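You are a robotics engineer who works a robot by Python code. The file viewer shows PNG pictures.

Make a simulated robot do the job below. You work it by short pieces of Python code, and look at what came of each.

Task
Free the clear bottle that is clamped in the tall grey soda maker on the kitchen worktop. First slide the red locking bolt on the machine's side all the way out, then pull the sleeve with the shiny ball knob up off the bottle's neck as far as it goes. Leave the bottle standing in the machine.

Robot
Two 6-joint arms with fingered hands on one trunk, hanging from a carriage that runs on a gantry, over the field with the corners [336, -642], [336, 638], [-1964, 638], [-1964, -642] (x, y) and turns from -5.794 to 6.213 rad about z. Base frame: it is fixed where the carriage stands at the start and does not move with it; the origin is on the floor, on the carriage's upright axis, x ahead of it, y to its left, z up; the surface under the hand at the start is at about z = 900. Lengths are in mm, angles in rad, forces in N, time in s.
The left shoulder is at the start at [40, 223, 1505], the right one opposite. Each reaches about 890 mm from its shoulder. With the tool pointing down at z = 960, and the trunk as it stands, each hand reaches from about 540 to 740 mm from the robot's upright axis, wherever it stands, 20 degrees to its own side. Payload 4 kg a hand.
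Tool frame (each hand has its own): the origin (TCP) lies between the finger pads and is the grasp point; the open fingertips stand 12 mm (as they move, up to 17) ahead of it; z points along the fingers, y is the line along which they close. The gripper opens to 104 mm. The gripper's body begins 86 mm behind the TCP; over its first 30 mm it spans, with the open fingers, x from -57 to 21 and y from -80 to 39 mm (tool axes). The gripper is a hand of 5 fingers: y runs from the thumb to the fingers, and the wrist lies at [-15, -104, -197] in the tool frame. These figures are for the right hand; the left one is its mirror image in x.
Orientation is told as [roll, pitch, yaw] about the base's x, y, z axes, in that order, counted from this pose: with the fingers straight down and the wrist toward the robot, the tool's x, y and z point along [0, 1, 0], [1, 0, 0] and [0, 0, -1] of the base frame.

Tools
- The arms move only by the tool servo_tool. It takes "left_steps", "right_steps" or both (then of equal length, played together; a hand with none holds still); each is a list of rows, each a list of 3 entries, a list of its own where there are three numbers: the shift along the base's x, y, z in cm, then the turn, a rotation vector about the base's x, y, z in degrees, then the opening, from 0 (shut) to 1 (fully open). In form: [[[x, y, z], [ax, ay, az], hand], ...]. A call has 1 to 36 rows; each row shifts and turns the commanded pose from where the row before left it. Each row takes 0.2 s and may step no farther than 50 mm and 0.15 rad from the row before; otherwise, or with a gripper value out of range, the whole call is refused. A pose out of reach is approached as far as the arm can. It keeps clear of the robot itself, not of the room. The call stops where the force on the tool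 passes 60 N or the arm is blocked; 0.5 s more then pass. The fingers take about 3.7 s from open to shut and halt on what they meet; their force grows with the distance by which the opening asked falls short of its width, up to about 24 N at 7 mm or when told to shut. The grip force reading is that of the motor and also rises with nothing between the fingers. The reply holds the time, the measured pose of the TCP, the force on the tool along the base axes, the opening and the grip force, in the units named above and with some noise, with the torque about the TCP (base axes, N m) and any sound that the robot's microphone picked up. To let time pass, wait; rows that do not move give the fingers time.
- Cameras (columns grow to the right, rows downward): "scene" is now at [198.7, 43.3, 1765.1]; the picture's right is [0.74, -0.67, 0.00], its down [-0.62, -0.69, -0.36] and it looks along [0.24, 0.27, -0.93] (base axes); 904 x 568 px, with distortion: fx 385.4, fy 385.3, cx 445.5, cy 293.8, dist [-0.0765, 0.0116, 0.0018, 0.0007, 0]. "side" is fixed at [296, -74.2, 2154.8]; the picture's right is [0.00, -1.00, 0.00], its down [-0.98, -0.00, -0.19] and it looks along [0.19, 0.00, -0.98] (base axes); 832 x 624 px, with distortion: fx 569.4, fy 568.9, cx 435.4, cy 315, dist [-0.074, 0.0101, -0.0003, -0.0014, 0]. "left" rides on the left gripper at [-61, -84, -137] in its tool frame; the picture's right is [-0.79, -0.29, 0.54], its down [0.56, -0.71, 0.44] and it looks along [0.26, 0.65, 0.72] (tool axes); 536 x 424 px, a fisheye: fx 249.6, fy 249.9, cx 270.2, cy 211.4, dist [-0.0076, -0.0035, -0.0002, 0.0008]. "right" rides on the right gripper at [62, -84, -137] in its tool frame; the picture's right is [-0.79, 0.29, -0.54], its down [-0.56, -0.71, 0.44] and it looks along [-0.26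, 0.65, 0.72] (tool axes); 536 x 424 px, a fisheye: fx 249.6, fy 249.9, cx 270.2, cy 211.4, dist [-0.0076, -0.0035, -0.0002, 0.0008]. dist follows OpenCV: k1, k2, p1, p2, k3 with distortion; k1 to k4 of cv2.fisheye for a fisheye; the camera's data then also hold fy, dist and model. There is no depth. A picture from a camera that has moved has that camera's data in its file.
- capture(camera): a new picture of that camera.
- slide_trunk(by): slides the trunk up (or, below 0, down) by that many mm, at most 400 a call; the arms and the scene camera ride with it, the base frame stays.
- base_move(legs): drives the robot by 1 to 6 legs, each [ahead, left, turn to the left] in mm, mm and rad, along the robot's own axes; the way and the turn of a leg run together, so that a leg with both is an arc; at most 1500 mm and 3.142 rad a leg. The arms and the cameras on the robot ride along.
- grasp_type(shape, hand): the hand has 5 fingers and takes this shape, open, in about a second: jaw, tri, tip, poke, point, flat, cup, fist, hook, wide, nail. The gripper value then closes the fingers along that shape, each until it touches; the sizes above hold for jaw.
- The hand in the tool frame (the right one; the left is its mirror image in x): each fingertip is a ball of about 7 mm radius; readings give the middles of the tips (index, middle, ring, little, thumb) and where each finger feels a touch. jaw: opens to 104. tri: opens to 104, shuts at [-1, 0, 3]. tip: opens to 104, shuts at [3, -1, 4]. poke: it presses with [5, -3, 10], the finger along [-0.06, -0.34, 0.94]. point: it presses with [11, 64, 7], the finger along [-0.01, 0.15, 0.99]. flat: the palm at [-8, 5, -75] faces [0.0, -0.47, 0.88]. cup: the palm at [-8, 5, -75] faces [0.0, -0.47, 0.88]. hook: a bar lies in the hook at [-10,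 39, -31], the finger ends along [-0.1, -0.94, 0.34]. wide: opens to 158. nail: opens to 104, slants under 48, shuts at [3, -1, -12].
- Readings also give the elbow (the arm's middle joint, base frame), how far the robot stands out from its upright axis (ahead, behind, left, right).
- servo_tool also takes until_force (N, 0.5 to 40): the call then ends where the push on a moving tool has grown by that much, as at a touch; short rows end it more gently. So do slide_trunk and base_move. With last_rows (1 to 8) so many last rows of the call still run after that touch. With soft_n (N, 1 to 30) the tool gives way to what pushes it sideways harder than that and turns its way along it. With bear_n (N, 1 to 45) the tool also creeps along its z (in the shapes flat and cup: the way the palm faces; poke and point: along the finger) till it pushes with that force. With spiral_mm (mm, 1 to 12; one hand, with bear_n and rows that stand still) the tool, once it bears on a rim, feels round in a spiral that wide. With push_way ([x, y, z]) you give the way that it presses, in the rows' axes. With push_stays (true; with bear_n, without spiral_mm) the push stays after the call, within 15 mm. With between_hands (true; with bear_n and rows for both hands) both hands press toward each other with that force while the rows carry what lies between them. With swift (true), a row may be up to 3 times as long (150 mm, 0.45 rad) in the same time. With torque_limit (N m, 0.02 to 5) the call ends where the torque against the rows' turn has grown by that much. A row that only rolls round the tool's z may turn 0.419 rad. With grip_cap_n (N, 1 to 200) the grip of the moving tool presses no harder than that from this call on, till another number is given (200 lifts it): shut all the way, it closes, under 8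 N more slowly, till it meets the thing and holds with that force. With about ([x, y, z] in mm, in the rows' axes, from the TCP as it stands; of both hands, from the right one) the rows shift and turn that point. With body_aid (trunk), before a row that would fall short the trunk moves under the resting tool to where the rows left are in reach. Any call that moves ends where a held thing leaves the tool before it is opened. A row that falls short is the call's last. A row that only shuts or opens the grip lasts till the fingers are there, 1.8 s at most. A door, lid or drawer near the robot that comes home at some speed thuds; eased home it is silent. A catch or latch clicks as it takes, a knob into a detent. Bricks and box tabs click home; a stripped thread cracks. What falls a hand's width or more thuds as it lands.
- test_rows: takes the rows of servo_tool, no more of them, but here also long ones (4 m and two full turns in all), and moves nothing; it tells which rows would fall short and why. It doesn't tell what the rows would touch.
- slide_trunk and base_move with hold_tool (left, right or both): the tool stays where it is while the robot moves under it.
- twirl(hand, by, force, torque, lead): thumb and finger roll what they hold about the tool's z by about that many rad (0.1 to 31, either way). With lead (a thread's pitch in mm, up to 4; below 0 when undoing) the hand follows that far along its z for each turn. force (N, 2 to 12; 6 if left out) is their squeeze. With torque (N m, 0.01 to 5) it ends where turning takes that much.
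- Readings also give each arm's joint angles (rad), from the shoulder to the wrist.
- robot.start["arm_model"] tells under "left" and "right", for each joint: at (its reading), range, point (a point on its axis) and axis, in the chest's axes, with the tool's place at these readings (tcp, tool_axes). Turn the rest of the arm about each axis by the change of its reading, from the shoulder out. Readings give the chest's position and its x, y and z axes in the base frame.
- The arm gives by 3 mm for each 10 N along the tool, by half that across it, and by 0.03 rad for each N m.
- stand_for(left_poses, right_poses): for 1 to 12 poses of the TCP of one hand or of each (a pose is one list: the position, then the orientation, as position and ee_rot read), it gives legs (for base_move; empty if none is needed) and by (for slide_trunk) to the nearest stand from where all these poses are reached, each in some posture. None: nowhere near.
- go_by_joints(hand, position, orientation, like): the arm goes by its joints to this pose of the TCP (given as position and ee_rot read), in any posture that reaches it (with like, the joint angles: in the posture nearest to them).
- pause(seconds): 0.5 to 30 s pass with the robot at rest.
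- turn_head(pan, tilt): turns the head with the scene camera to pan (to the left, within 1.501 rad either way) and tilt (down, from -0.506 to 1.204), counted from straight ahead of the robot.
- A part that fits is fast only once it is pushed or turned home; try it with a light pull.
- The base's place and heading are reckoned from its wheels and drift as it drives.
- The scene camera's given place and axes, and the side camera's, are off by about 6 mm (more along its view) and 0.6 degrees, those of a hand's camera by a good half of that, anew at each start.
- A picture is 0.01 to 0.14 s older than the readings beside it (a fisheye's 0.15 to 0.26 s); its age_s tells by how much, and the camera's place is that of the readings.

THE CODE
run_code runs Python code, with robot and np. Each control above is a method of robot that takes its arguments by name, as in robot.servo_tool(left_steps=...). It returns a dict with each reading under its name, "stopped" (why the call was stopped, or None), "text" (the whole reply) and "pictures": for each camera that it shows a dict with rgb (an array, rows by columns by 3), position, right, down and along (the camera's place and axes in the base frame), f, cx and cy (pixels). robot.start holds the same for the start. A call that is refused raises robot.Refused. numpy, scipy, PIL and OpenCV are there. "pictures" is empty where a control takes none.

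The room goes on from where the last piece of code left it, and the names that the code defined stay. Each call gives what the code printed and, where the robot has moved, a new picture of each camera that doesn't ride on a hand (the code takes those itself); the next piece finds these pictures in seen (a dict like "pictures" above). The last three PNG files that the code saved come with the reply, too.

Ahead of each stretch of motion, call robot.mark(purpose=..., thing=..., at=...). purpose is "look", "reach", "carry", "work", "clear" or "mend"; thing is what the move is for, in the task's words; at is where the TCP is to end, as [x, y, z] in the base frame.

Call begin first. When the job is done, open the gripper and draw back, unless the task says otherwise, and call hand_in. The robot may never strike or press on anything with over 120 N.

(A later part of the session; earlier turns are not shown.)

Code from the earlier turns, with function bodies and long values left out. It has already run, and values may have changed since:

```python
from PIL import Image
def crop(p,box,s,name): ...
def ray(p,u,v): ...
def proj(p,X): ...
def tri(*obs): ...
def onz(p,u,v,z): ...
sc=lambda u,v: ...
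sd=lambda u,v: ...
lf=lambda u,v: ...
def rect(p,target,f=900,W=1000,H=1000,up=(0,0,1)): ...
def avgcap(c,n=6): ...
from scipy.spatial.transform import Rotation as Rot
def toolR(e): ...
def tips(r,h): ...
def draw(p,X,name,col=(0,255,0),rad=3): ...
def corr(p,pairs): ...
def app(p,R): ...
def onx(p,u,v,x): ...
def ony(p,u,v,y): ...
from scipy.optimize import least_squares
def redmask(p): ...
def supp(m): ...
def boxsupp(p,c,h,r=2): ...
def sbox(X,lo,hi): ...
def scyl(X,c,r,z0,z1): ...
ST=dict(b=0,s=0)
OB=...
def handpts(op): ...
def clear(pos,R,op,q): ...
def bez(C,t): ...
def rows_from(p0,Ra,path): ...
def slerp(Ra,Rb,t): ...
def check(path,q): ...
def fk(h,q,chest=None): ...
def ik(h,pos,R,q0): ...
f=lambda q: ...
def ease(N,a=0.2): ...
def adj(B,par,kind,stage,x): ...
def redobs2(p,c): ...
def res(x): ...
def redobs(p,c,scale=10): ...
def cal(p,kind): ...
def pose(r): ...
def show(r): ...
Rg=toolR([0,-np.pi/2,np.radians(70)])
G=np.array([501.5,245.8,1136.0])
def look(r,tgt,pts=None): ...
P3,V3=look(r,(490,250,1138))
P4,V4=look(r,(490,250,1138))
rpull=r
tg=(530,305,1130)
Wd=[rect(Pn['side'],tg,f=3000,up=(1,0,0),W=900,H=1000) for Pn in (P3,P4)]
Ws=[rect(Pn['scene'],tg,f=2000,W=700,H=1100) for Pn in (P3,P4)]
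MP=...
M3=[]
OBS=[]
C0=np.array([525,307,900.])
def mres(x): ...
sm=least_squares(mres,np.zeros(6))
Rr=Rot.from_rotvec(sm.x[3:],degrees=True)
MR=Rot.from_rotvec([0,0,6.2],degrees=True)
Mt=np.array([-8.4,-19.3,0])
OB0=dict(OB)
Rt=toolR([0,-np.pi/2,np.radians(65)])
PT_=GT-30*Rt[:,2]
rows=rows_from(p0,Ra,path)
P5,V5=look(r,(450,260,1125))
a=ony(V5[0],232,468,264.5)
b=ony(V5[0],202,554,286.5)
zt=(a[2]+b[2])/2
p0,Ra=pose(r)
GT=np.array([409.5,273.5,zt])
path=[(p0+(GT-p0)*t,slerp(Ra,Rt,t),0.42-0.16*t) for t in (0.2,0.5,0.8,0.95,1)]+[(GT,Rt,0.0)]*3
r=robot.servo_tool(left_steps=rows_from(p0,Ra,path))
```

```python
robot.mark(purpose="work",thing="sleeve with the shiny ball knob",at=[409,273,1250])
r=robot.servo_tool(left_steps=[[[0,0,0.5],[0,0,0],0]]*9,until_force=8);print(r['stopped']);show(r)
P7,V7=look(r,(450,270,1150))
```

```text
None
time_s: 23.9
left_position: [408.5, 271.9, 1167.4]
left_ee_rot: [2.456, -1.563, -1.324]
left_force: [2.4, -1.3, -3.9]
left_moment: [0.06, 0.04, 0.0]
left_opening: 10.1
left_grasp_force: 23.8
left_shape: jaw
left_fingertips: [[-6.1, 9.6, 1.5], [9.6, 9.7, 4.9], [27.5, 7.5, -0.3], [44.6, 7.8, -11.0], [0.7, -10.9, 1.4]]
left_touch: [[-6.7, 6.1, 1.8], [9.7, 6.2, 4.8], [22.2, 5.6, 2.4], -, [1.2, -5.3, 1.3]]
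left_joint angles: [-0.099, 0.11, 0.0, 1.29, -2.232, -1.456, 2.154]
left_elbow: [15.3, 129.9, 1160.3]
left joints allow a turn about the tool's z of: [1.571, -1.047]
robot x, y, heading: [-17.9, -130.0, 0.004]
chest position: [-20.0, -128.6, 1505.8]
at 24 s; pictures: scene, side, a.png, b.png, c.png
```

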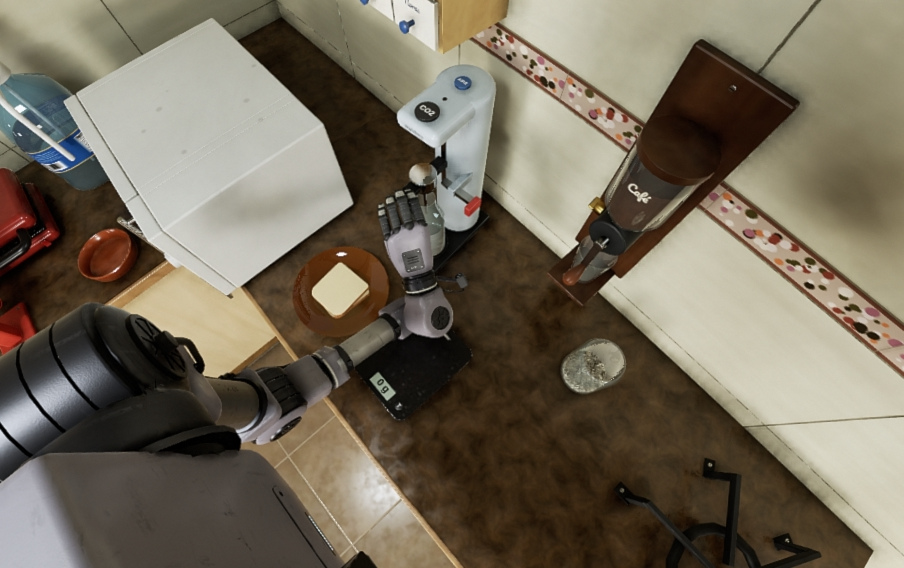

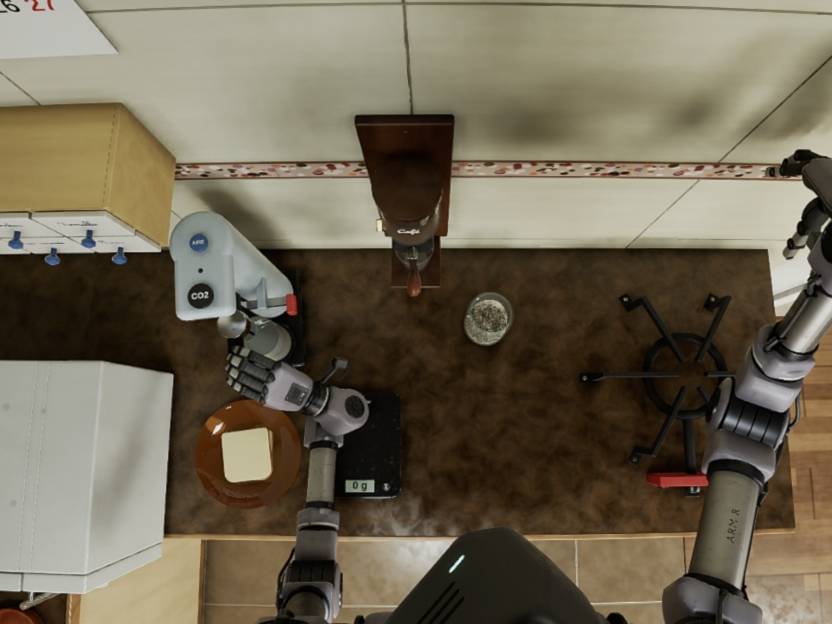

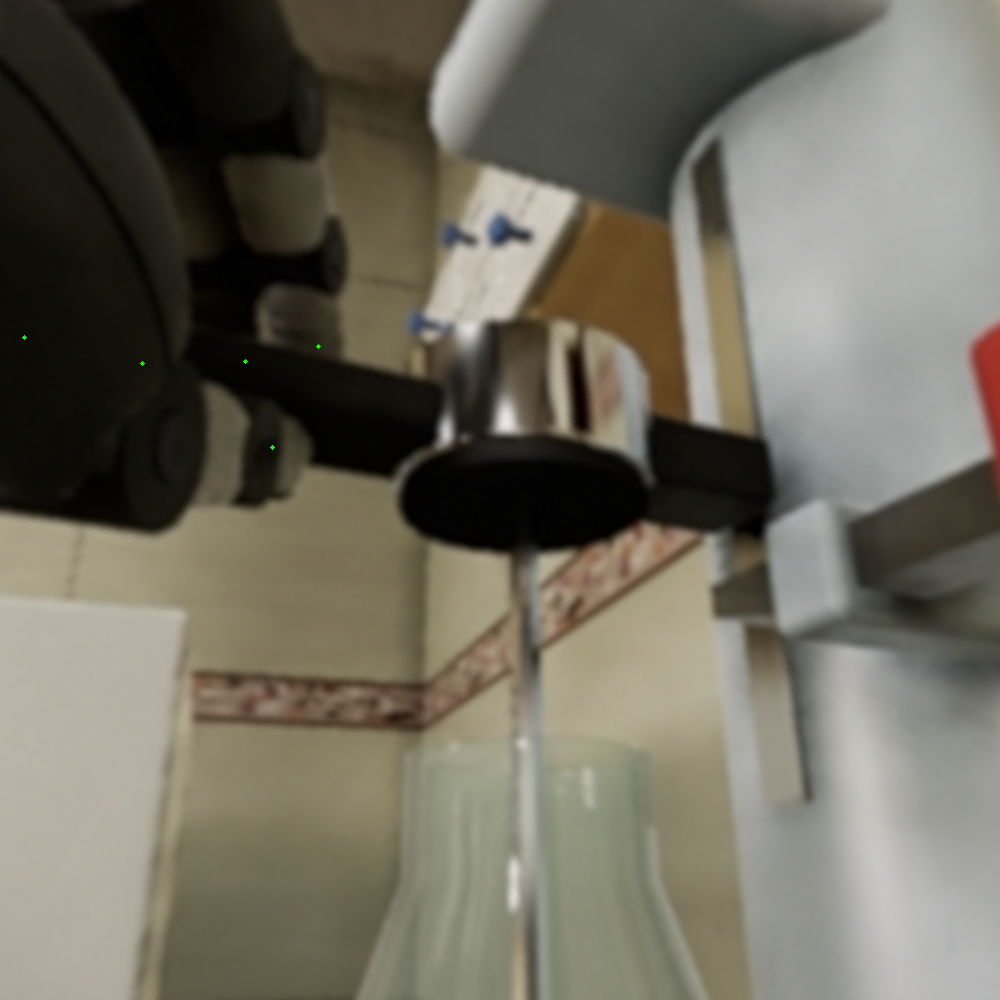

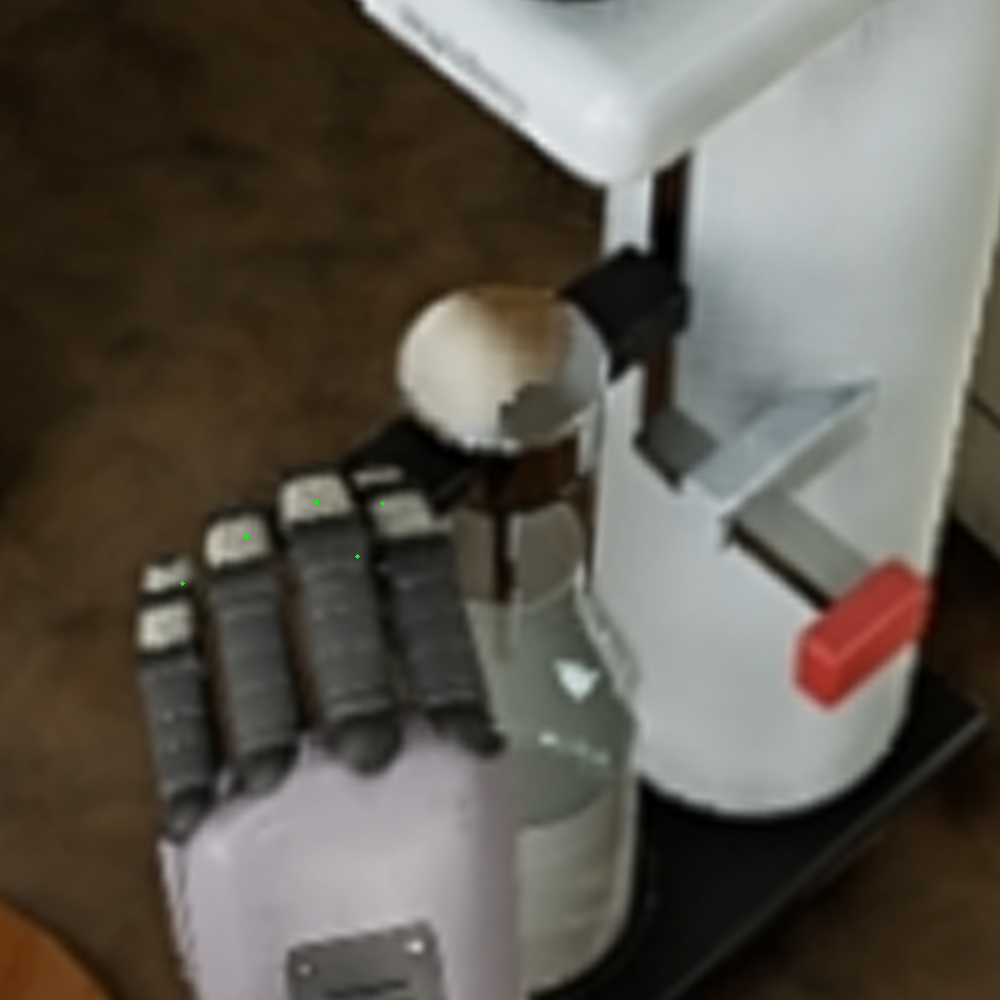

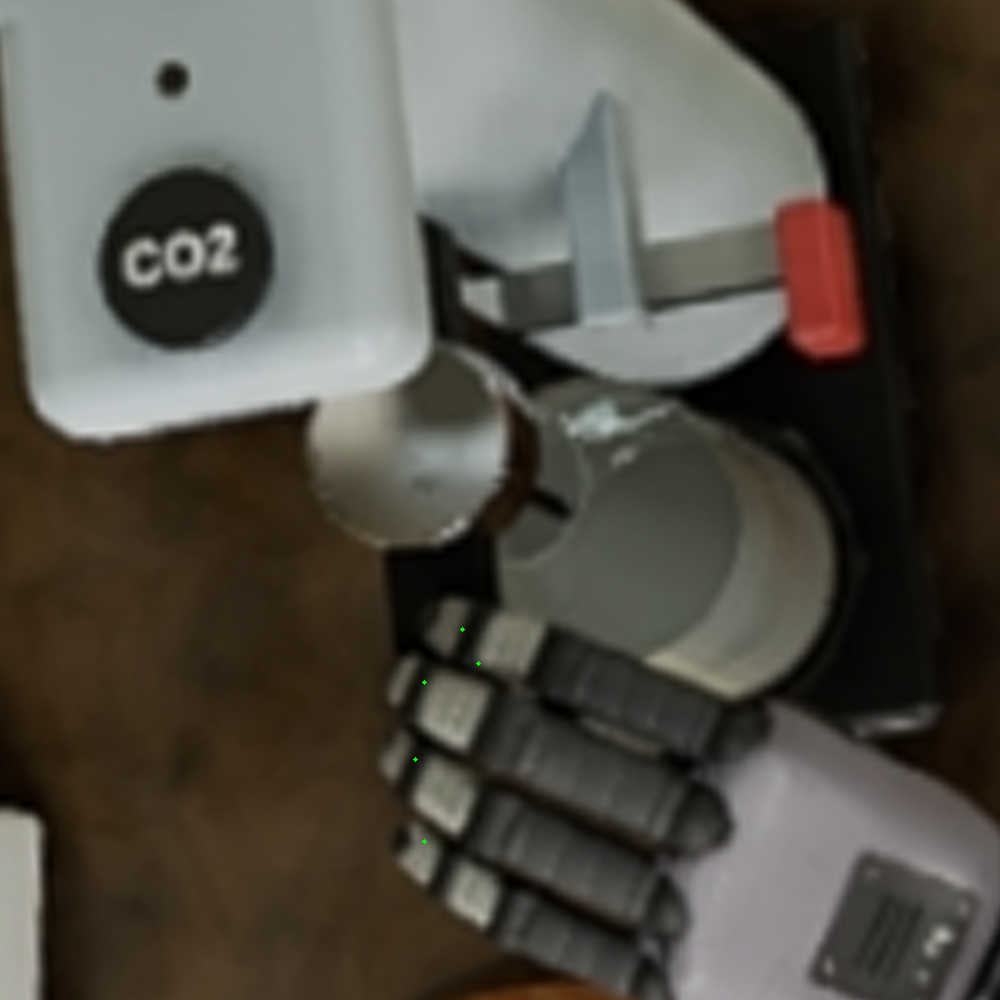

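```python
r=robot.servo_tool(left_steps=[[[0,0,0.5],[0,0,0],0]]*12+[[[0,0,0.25],[0,0,0],0]]*12,until_force=5);print(r['stopped']);show(r)
P8,V8=look(r,(450,270,1200))
def diffim(Pa,Pb,name):
    A=rect(Pa['side'],tg,f=2400,up=(1,0,0),W=800,H=800)['rgb'];B=rect(Pb['side'],tg,f=2400,up=(1,0,0),W=800,H=800)['rgb']
    Image.fromarray(np.hstack([B,np.clip(128+2*(B.astype(int)-A),0,255).astype(np.uint8)])).save(name)
diffim(P5,P8,'c.png')
```

```text
stopped in row 22 (left hand): the force on the tool changed by as much as was asked; the commanded pose now lies on the row's line, as far along as the tool got
time_s: 28.8
left_position: [408.5, 272.4, 1246.0]
left_ee_rot: [2.485, -1.564, -1.351]
left_force: [-1.4, -1.4, -4.5]
left_moment: [0.03, 0.12, 0.01]
left_opening: 10.3
left_grasp_force: 24.3
left_shape: jaw
left_fingertips: [[-6.7, 9.5, 2.3], [10.6, 9.5, 3.9], [26.1, 6.4, 0.1], [44.6, 7.8, -11.0], [-0.2, -12.5, 2.1]]
left_touch: [[-5.8, 3.8, 2.0], [11.0, 3.7, 4.4], [21.8, 3.6, 2.4], -, [-0.1, -8.6, 2.2]]
left_joint angles: [-0.14, 0.131, 0.0, 1.583, -2.169, -1.309, 1.944]
left_elbow: [2.3, 137.8, 1160.9]
left joints allow a turn about the tool's z of: [1.396, -1.396]
robot x, y, heading: [-17.9, -129.9, 0.004]
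chest position: [-20.4, -128.7, 1505.9]
stopped in row 22 (left hand): the force on the tool changed by as much as was asked; the commanded pose now lies on the row's line, as far along as the tool got
at 29 s; pictures: scene, side, a.png, b.png, c.png
```

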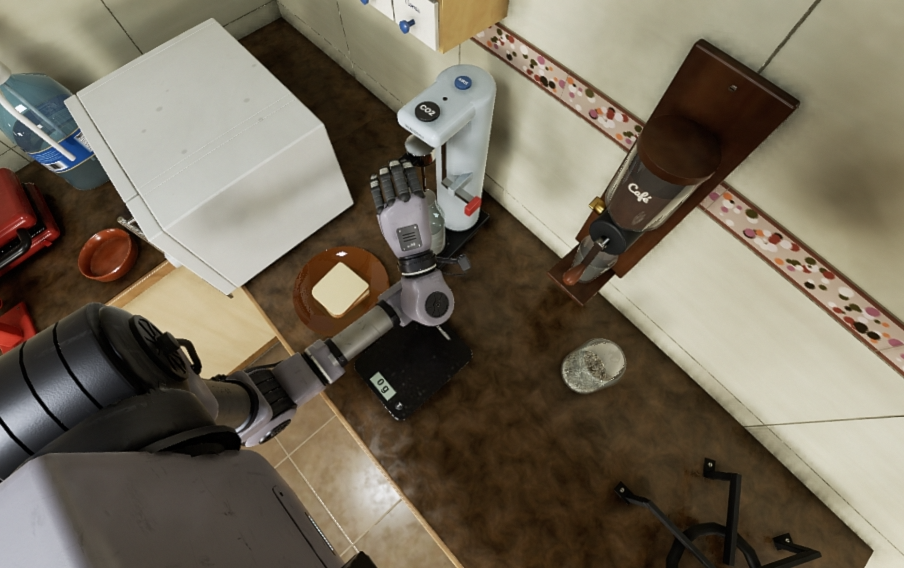

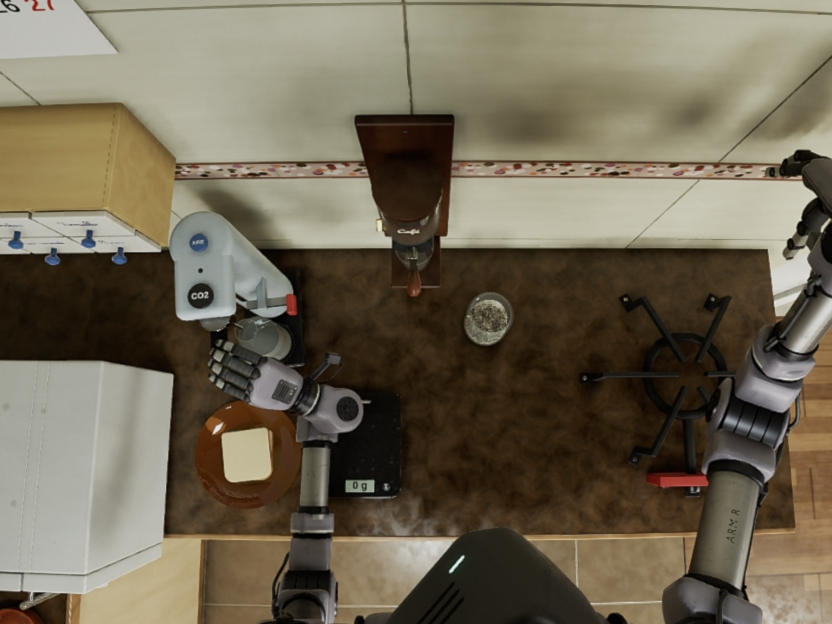

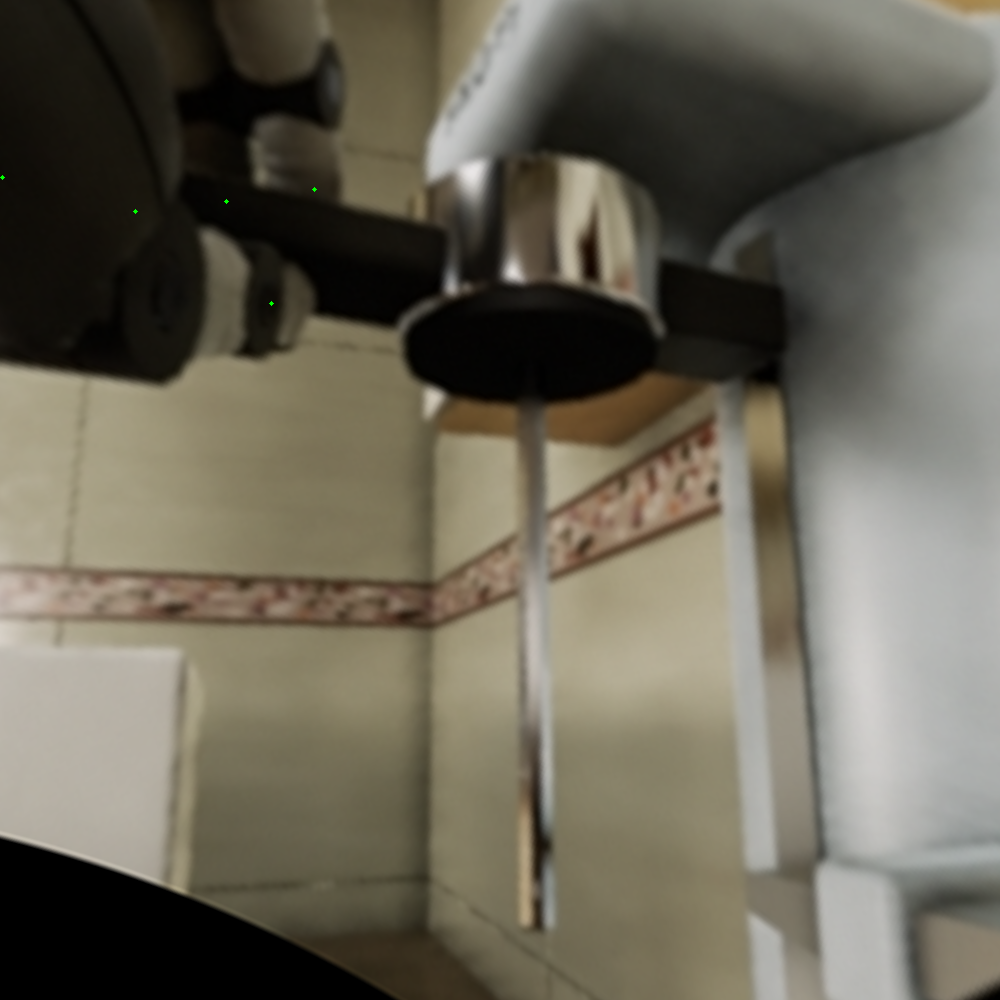

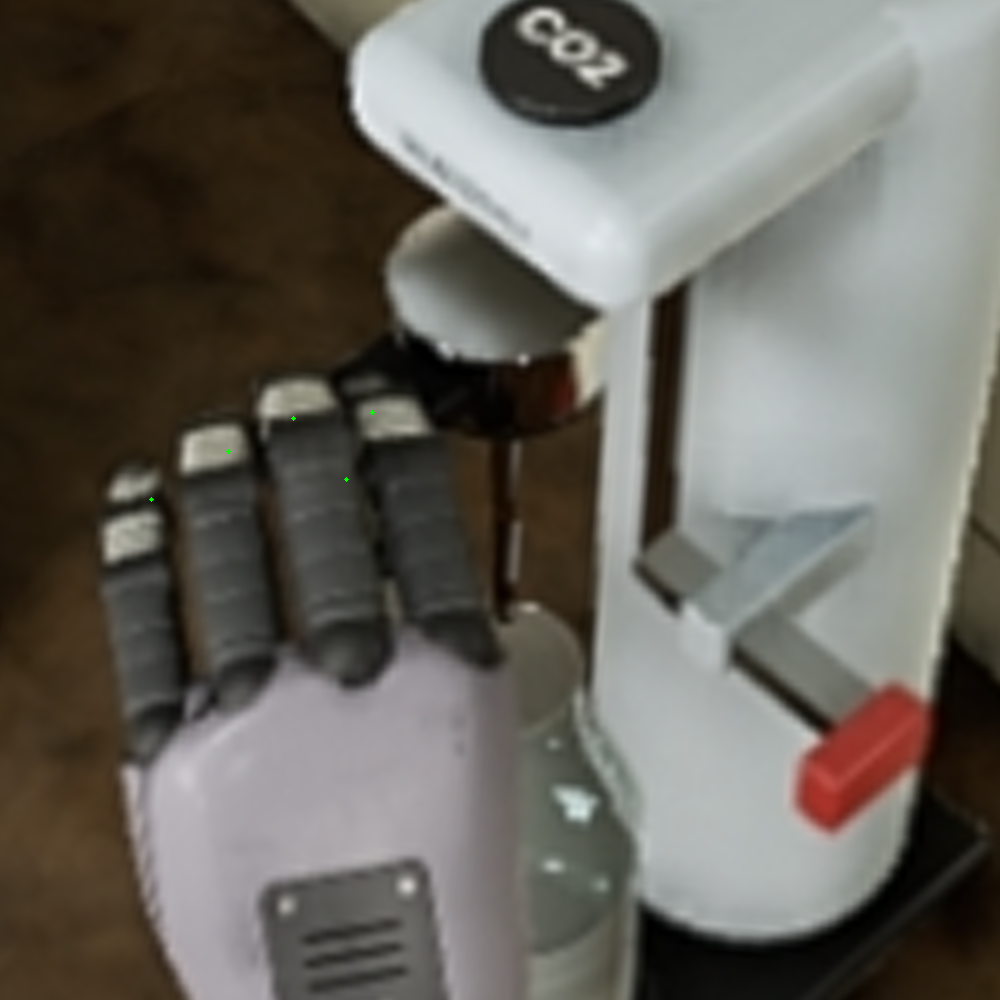

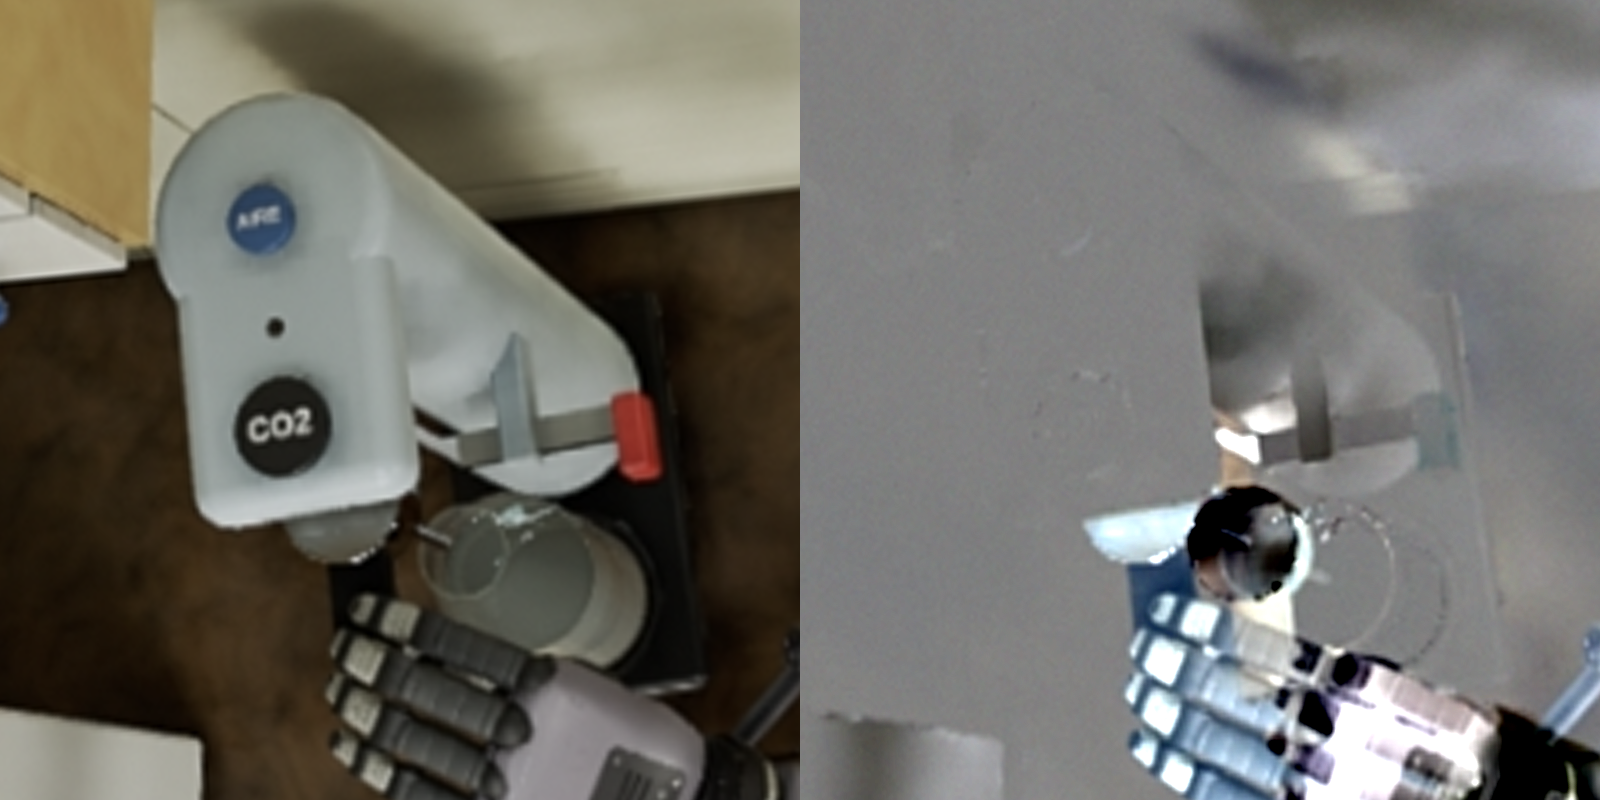

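```python
rtop=r
print('sleeve bottom',ony(V8[0],532,345,282),'tube end',ony(V8[0],536,928,282),'sleeve top near',ony(V8[0],540,151,257.5))
print('rail top',ony(V8[0],772,231,282),'arm top',ony(V8[0],781,287,278),'arm bottom',ony(V8[0],783,350,278))
print('rail bottom',ony(V5[0],737,668,282),'arm bottom0',ony(V5[0],733,610,278),'arm top0',ony(V5[0],727,556,278))
print('bottle top',ony(V7[0],528,753,282))
p0,Ra=pose(r);ST['s']=125
END=np.array([330,185,1240.])
pz=p0+[0,0,-2]
path=[(p0,Ra,0.45)]+[(bez([p0,p0-45*Ra[:,2]+[-8,0,0],END],t),Ra,0.45+0.4*t) for t in ease(7,0.3)]
check(path,r['left_joint angles']);rows=rows_from(p0,Ra,path);print(robot.test_rows(left_steps=rows)['text'])
```

```text
sleeve bottom [ 460.3  282.  1235.2] tube end [ 460.   282.  1128.4] sleeve top near [ 453.7  257.5 1261.4]
rail top [ 517.8  282.  1270.1] arm top [ 516.1  278.  1254.1] arm bottom [ 515.3  278.  1239.3]
rail bottom [ 517.5  282.  1101.4] arm bottom0 [ 515.8  278.  1114.6] arm top0 [ 516.1  278.  1129.1]
bottle top [ 459.   282.  1106.5]
[ 408.  272. 1246.] 0.45 [-0.14  0.13  0.    1.58 -2.17 -1.31  1.94] 0.0 [('sleeve', 14), ('tab', 14), ('head', 22)]
[ 405.  267. 1246.] 0.48 [-0.15  0.11  0.    1.6  -2.19 -1.31  1.94] 0.0 [('tab', 16), ('sleeve', 20), ('head', 27)]
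[ 395.  254. 1246.] 0.54 [-0.18  0.08  0.    1.62 -2.22 -1.31  1.94] 0.0 [('tab', 19), ('sleeve', 34), ('head', 38)]
[ 382.  238. 1245.] 0.61 [-0.21  0.04  0.    1.66 -2.26 -1.31  1.94] 0.0 [('tab', 31), ('sleeve', 52), ('head', 52)]
[ 368.  222. 1244.] 0.69 [-0.25 -0.01  0.    1.69 -2.31 -1.31  1.95] 0.0 [('tab', 46), ('head', 67), ('sleeve', 73)]
[ 352.  206. 1242.] 0.76 [-0.3  -0.06  0.    1.72 -2.36 -1.32  1.97] 0.0 [('tab', 66), ('head', 87), ('sleeve', 95)]
[ 337.  192. 1241.] 0.82 [-0.35 -0.1   0.    1.75 -2.41 -1.33  1.99] 0.0 [('tab', 85), ('head', 106), ('sleeve', 115)]
[ 330.  185. 1240.] 0.85 [-0.37 -0.13  0.    1.76 -2.44 -1.33  2.  ] 0.0 [('tab', 94), ('head', 115), ('sleeve', 125)]
every row is in reach
left fingertips at the last pose, as now bent (base frame): [[336.0, 184.0, 1248.0], [323.0, 193.0, 1248.0], [306.0, 196.0, 1245.0], [284.0, 193.0, 1247.0], [331.0, 187.0, 1226.0]]
at 29 s; pictures: scene, side
```

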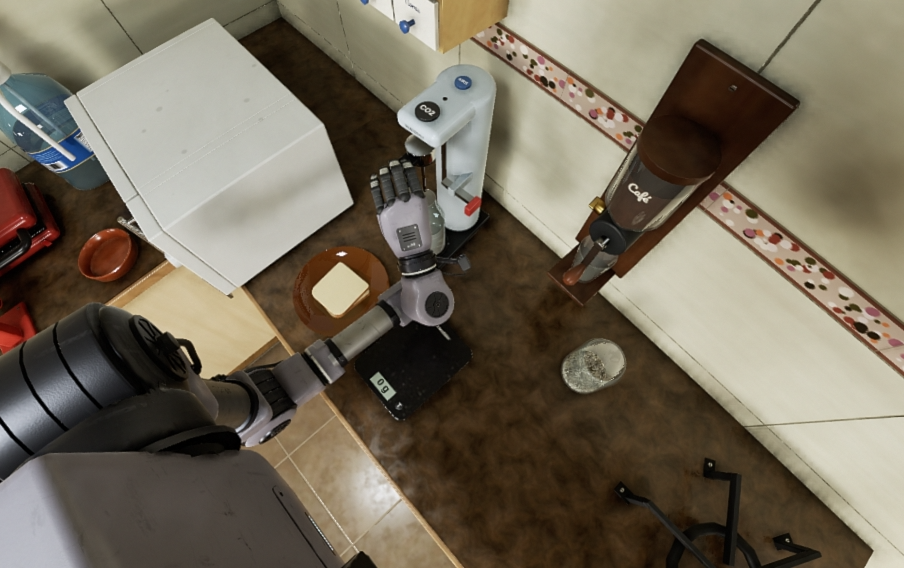

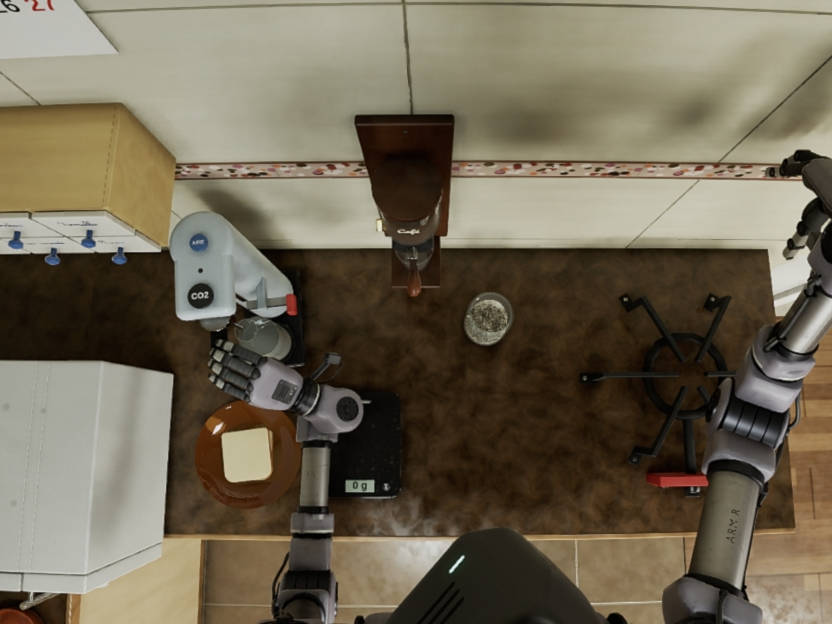

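```python
robot.mark(purpose="clear",thing="sleeve with the shiny ball knob",at=END.tolist())
r=robot.servo_tool(left_steps=[[[0,0,0],[0,0,0],0.33]]);show(r)
P9,V9=look(r,(450,270,1200));diffim(P8,P9,'c.png')
```

```text
time_s: 30.3
left_position: [408.6, 272.4, 1245.9]
left_ee_rot: [2.763, -1.564, -1.631]
left_force: [-0.2, -0.1, 0.0]
left_mean force: [-0.15, -0.38, -1.43]
left_moment: [0.0, 0.01, 0.0]
left_opening: 35.3
left_grasp_force: 0.2
left_shape: jaw
left_fingertips: [[-7.5, 24.9, 3.7], [10.7, 24.2, 4.2], [28.2, 23.5, 0.5], [47.8, 25.4, -11.7], [0.2, -25.2, 2.9]]
left_joint angles: [-0.14, 0.131, 0.0, 1.583, -2.171, -1.311, 1.946]
left_elbow: [2.5, 138.9, 1163.4]
left joints allow a turn about the tool's z of: [1.396, -1.396]
robot x, y, heading: [-17.9, -129.9, 0.004]
chest position: [-20.1, -128.4, 1505.8]
at 30 s; pictures: scene, side, a.png, b.png, c.png
```

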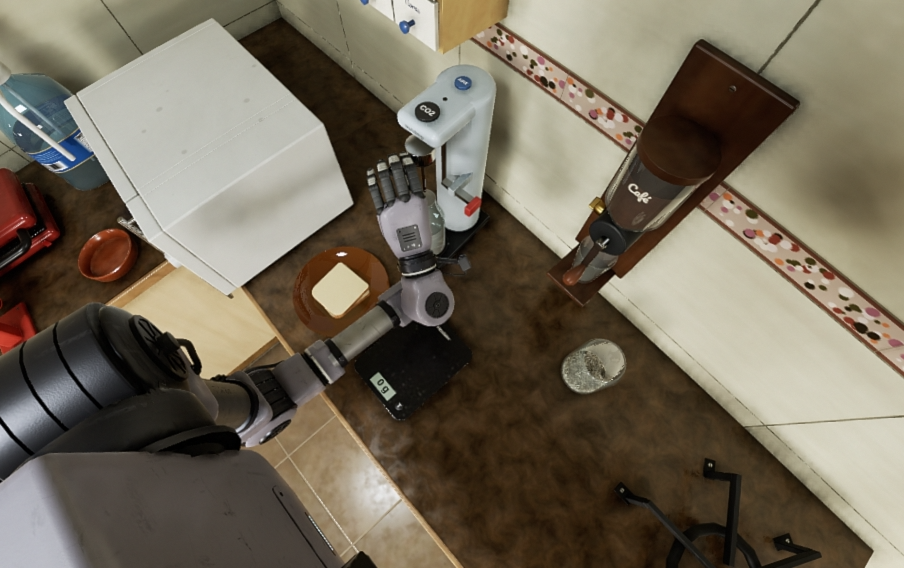

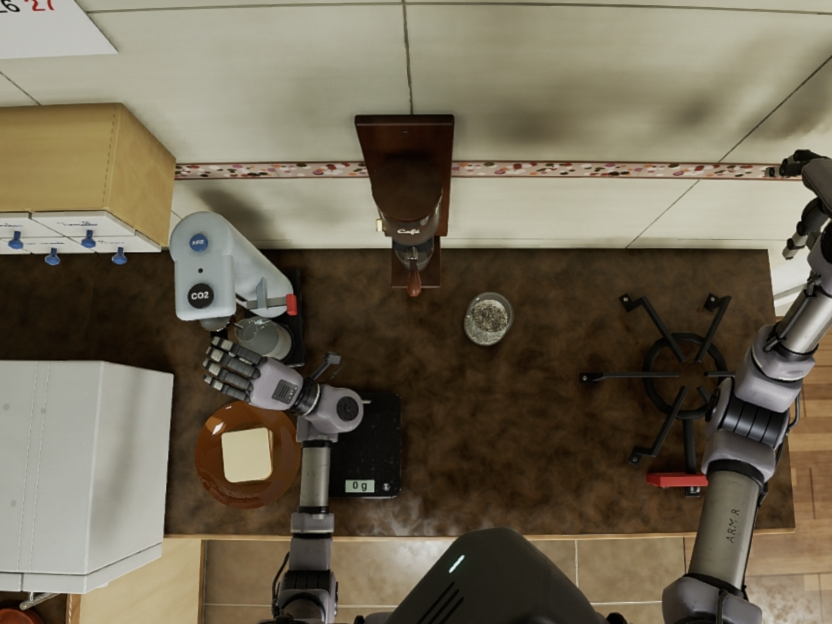

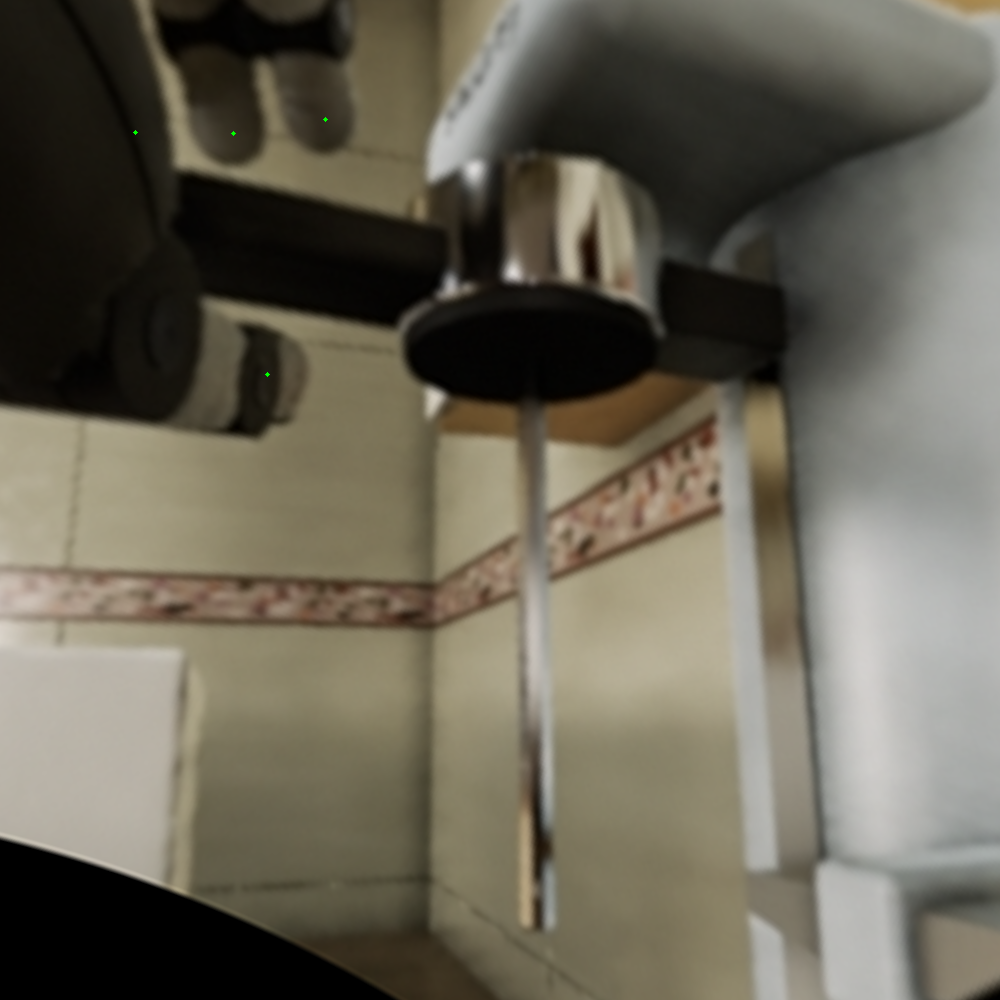

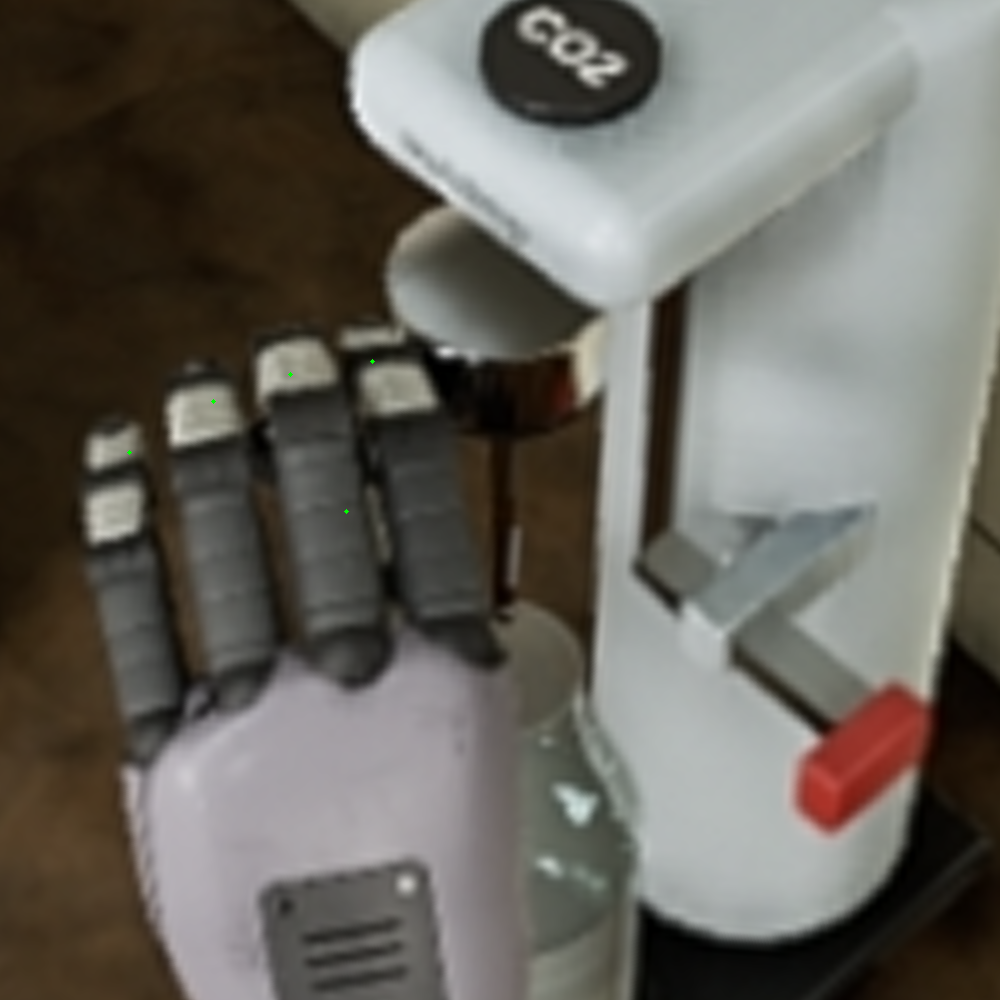

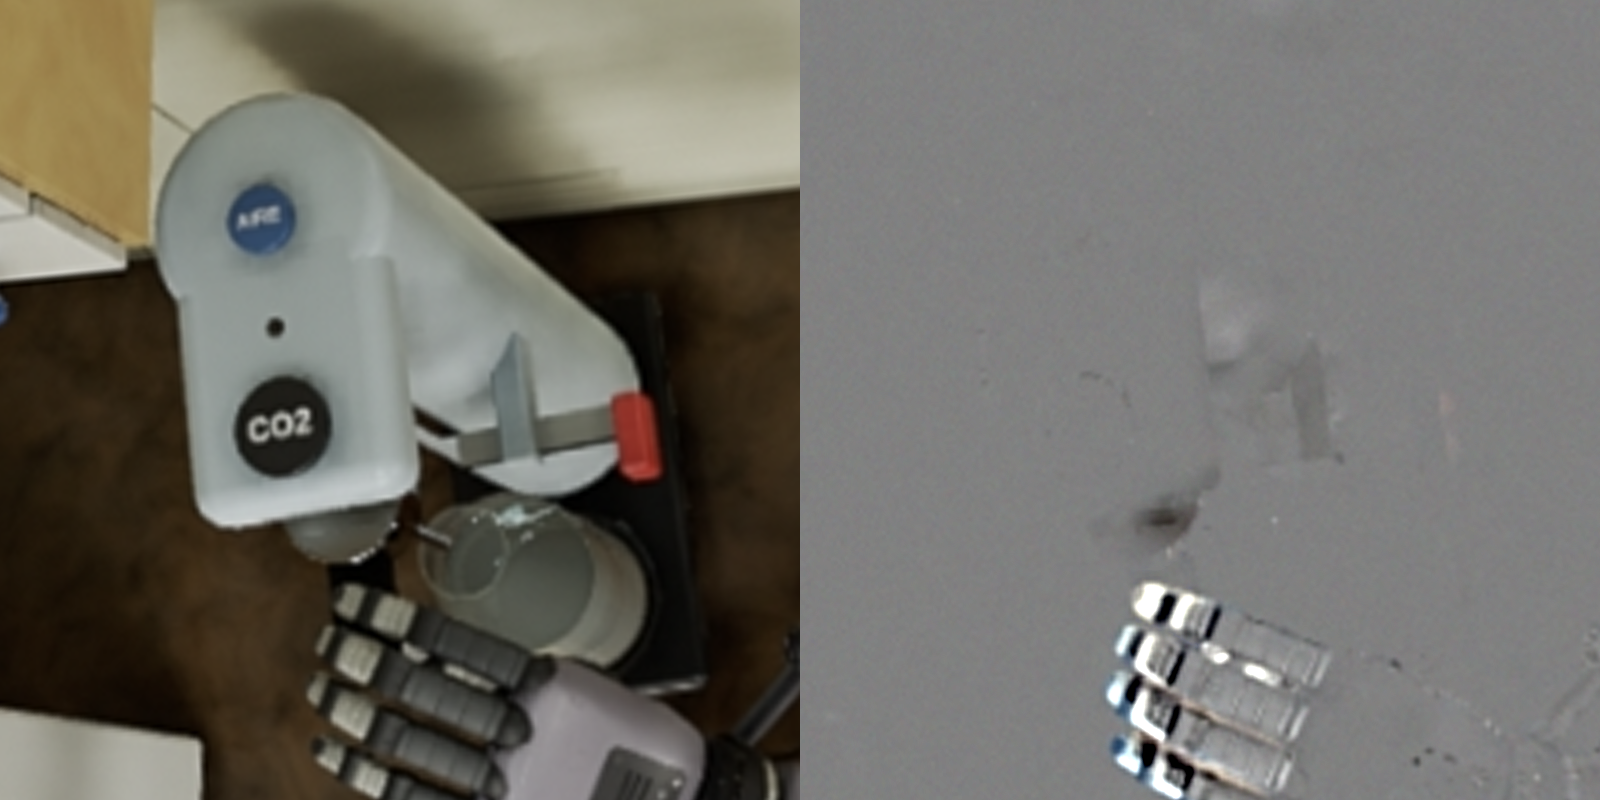

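```python
p0,Ra=pose(r)
path=[(bez([p0,p0-45*Ra[:,2]+[-8,0,0],END],t),Ra,0.36+0.64*t) for t in ease(9,0.3)]
path=[(p,R,min(o,1.0)) for p,R,o in path]
r=robot.servo_tool(left_steps=rows_from(p0,Ra,path));show(r)
P10,V10=look(r,(470,270,1170));diffim(P8,P10,'c.png')
Image.fromarray(rect(P10['scene'],(490,280,1110),f=2200,W=800,H=1100)['rgb']).save('b.png')
draw(V10[0],[[460.3,282,1235.2],[460,282,1128.4],[459,282,1106.5]],'a.png')
```

```text
time_s: 32.6
left_position: [330.3, 184.5, 1238.8]
left_ee_rot: [2.764, -1.564, -1.631]
left_force: [0.5, 0.1, -0.8]
left_moment: [0.02, -0.01, -0.01]
left_opening: 85.4
left_grasp_force: 0.1
left_shape: jaw
left_fingertips: [[-10.2, 48.9, 3.7], [9.5, 50.1, 3.5], [30.0, 50.0, 0.4], [53.2, 47.5, -15.3], [-0.1, -50.8, 3.0]]
left_joint angles: [-0.368, -0.124, 0.0, 1.752, -2.438, -1.333, 2.009]
left_elbow: [-76.8, 51.8, 1174.7]
left joints allow a turn about the tool's z of: [1.396, -0.349]
robot x, y, heading: [-17.9, -129.9, 0.004]
chest position: [-20.1, -128.4, 1505.8]
at 33 s; pictures: scene, side, c.png, b.png, a.png
```

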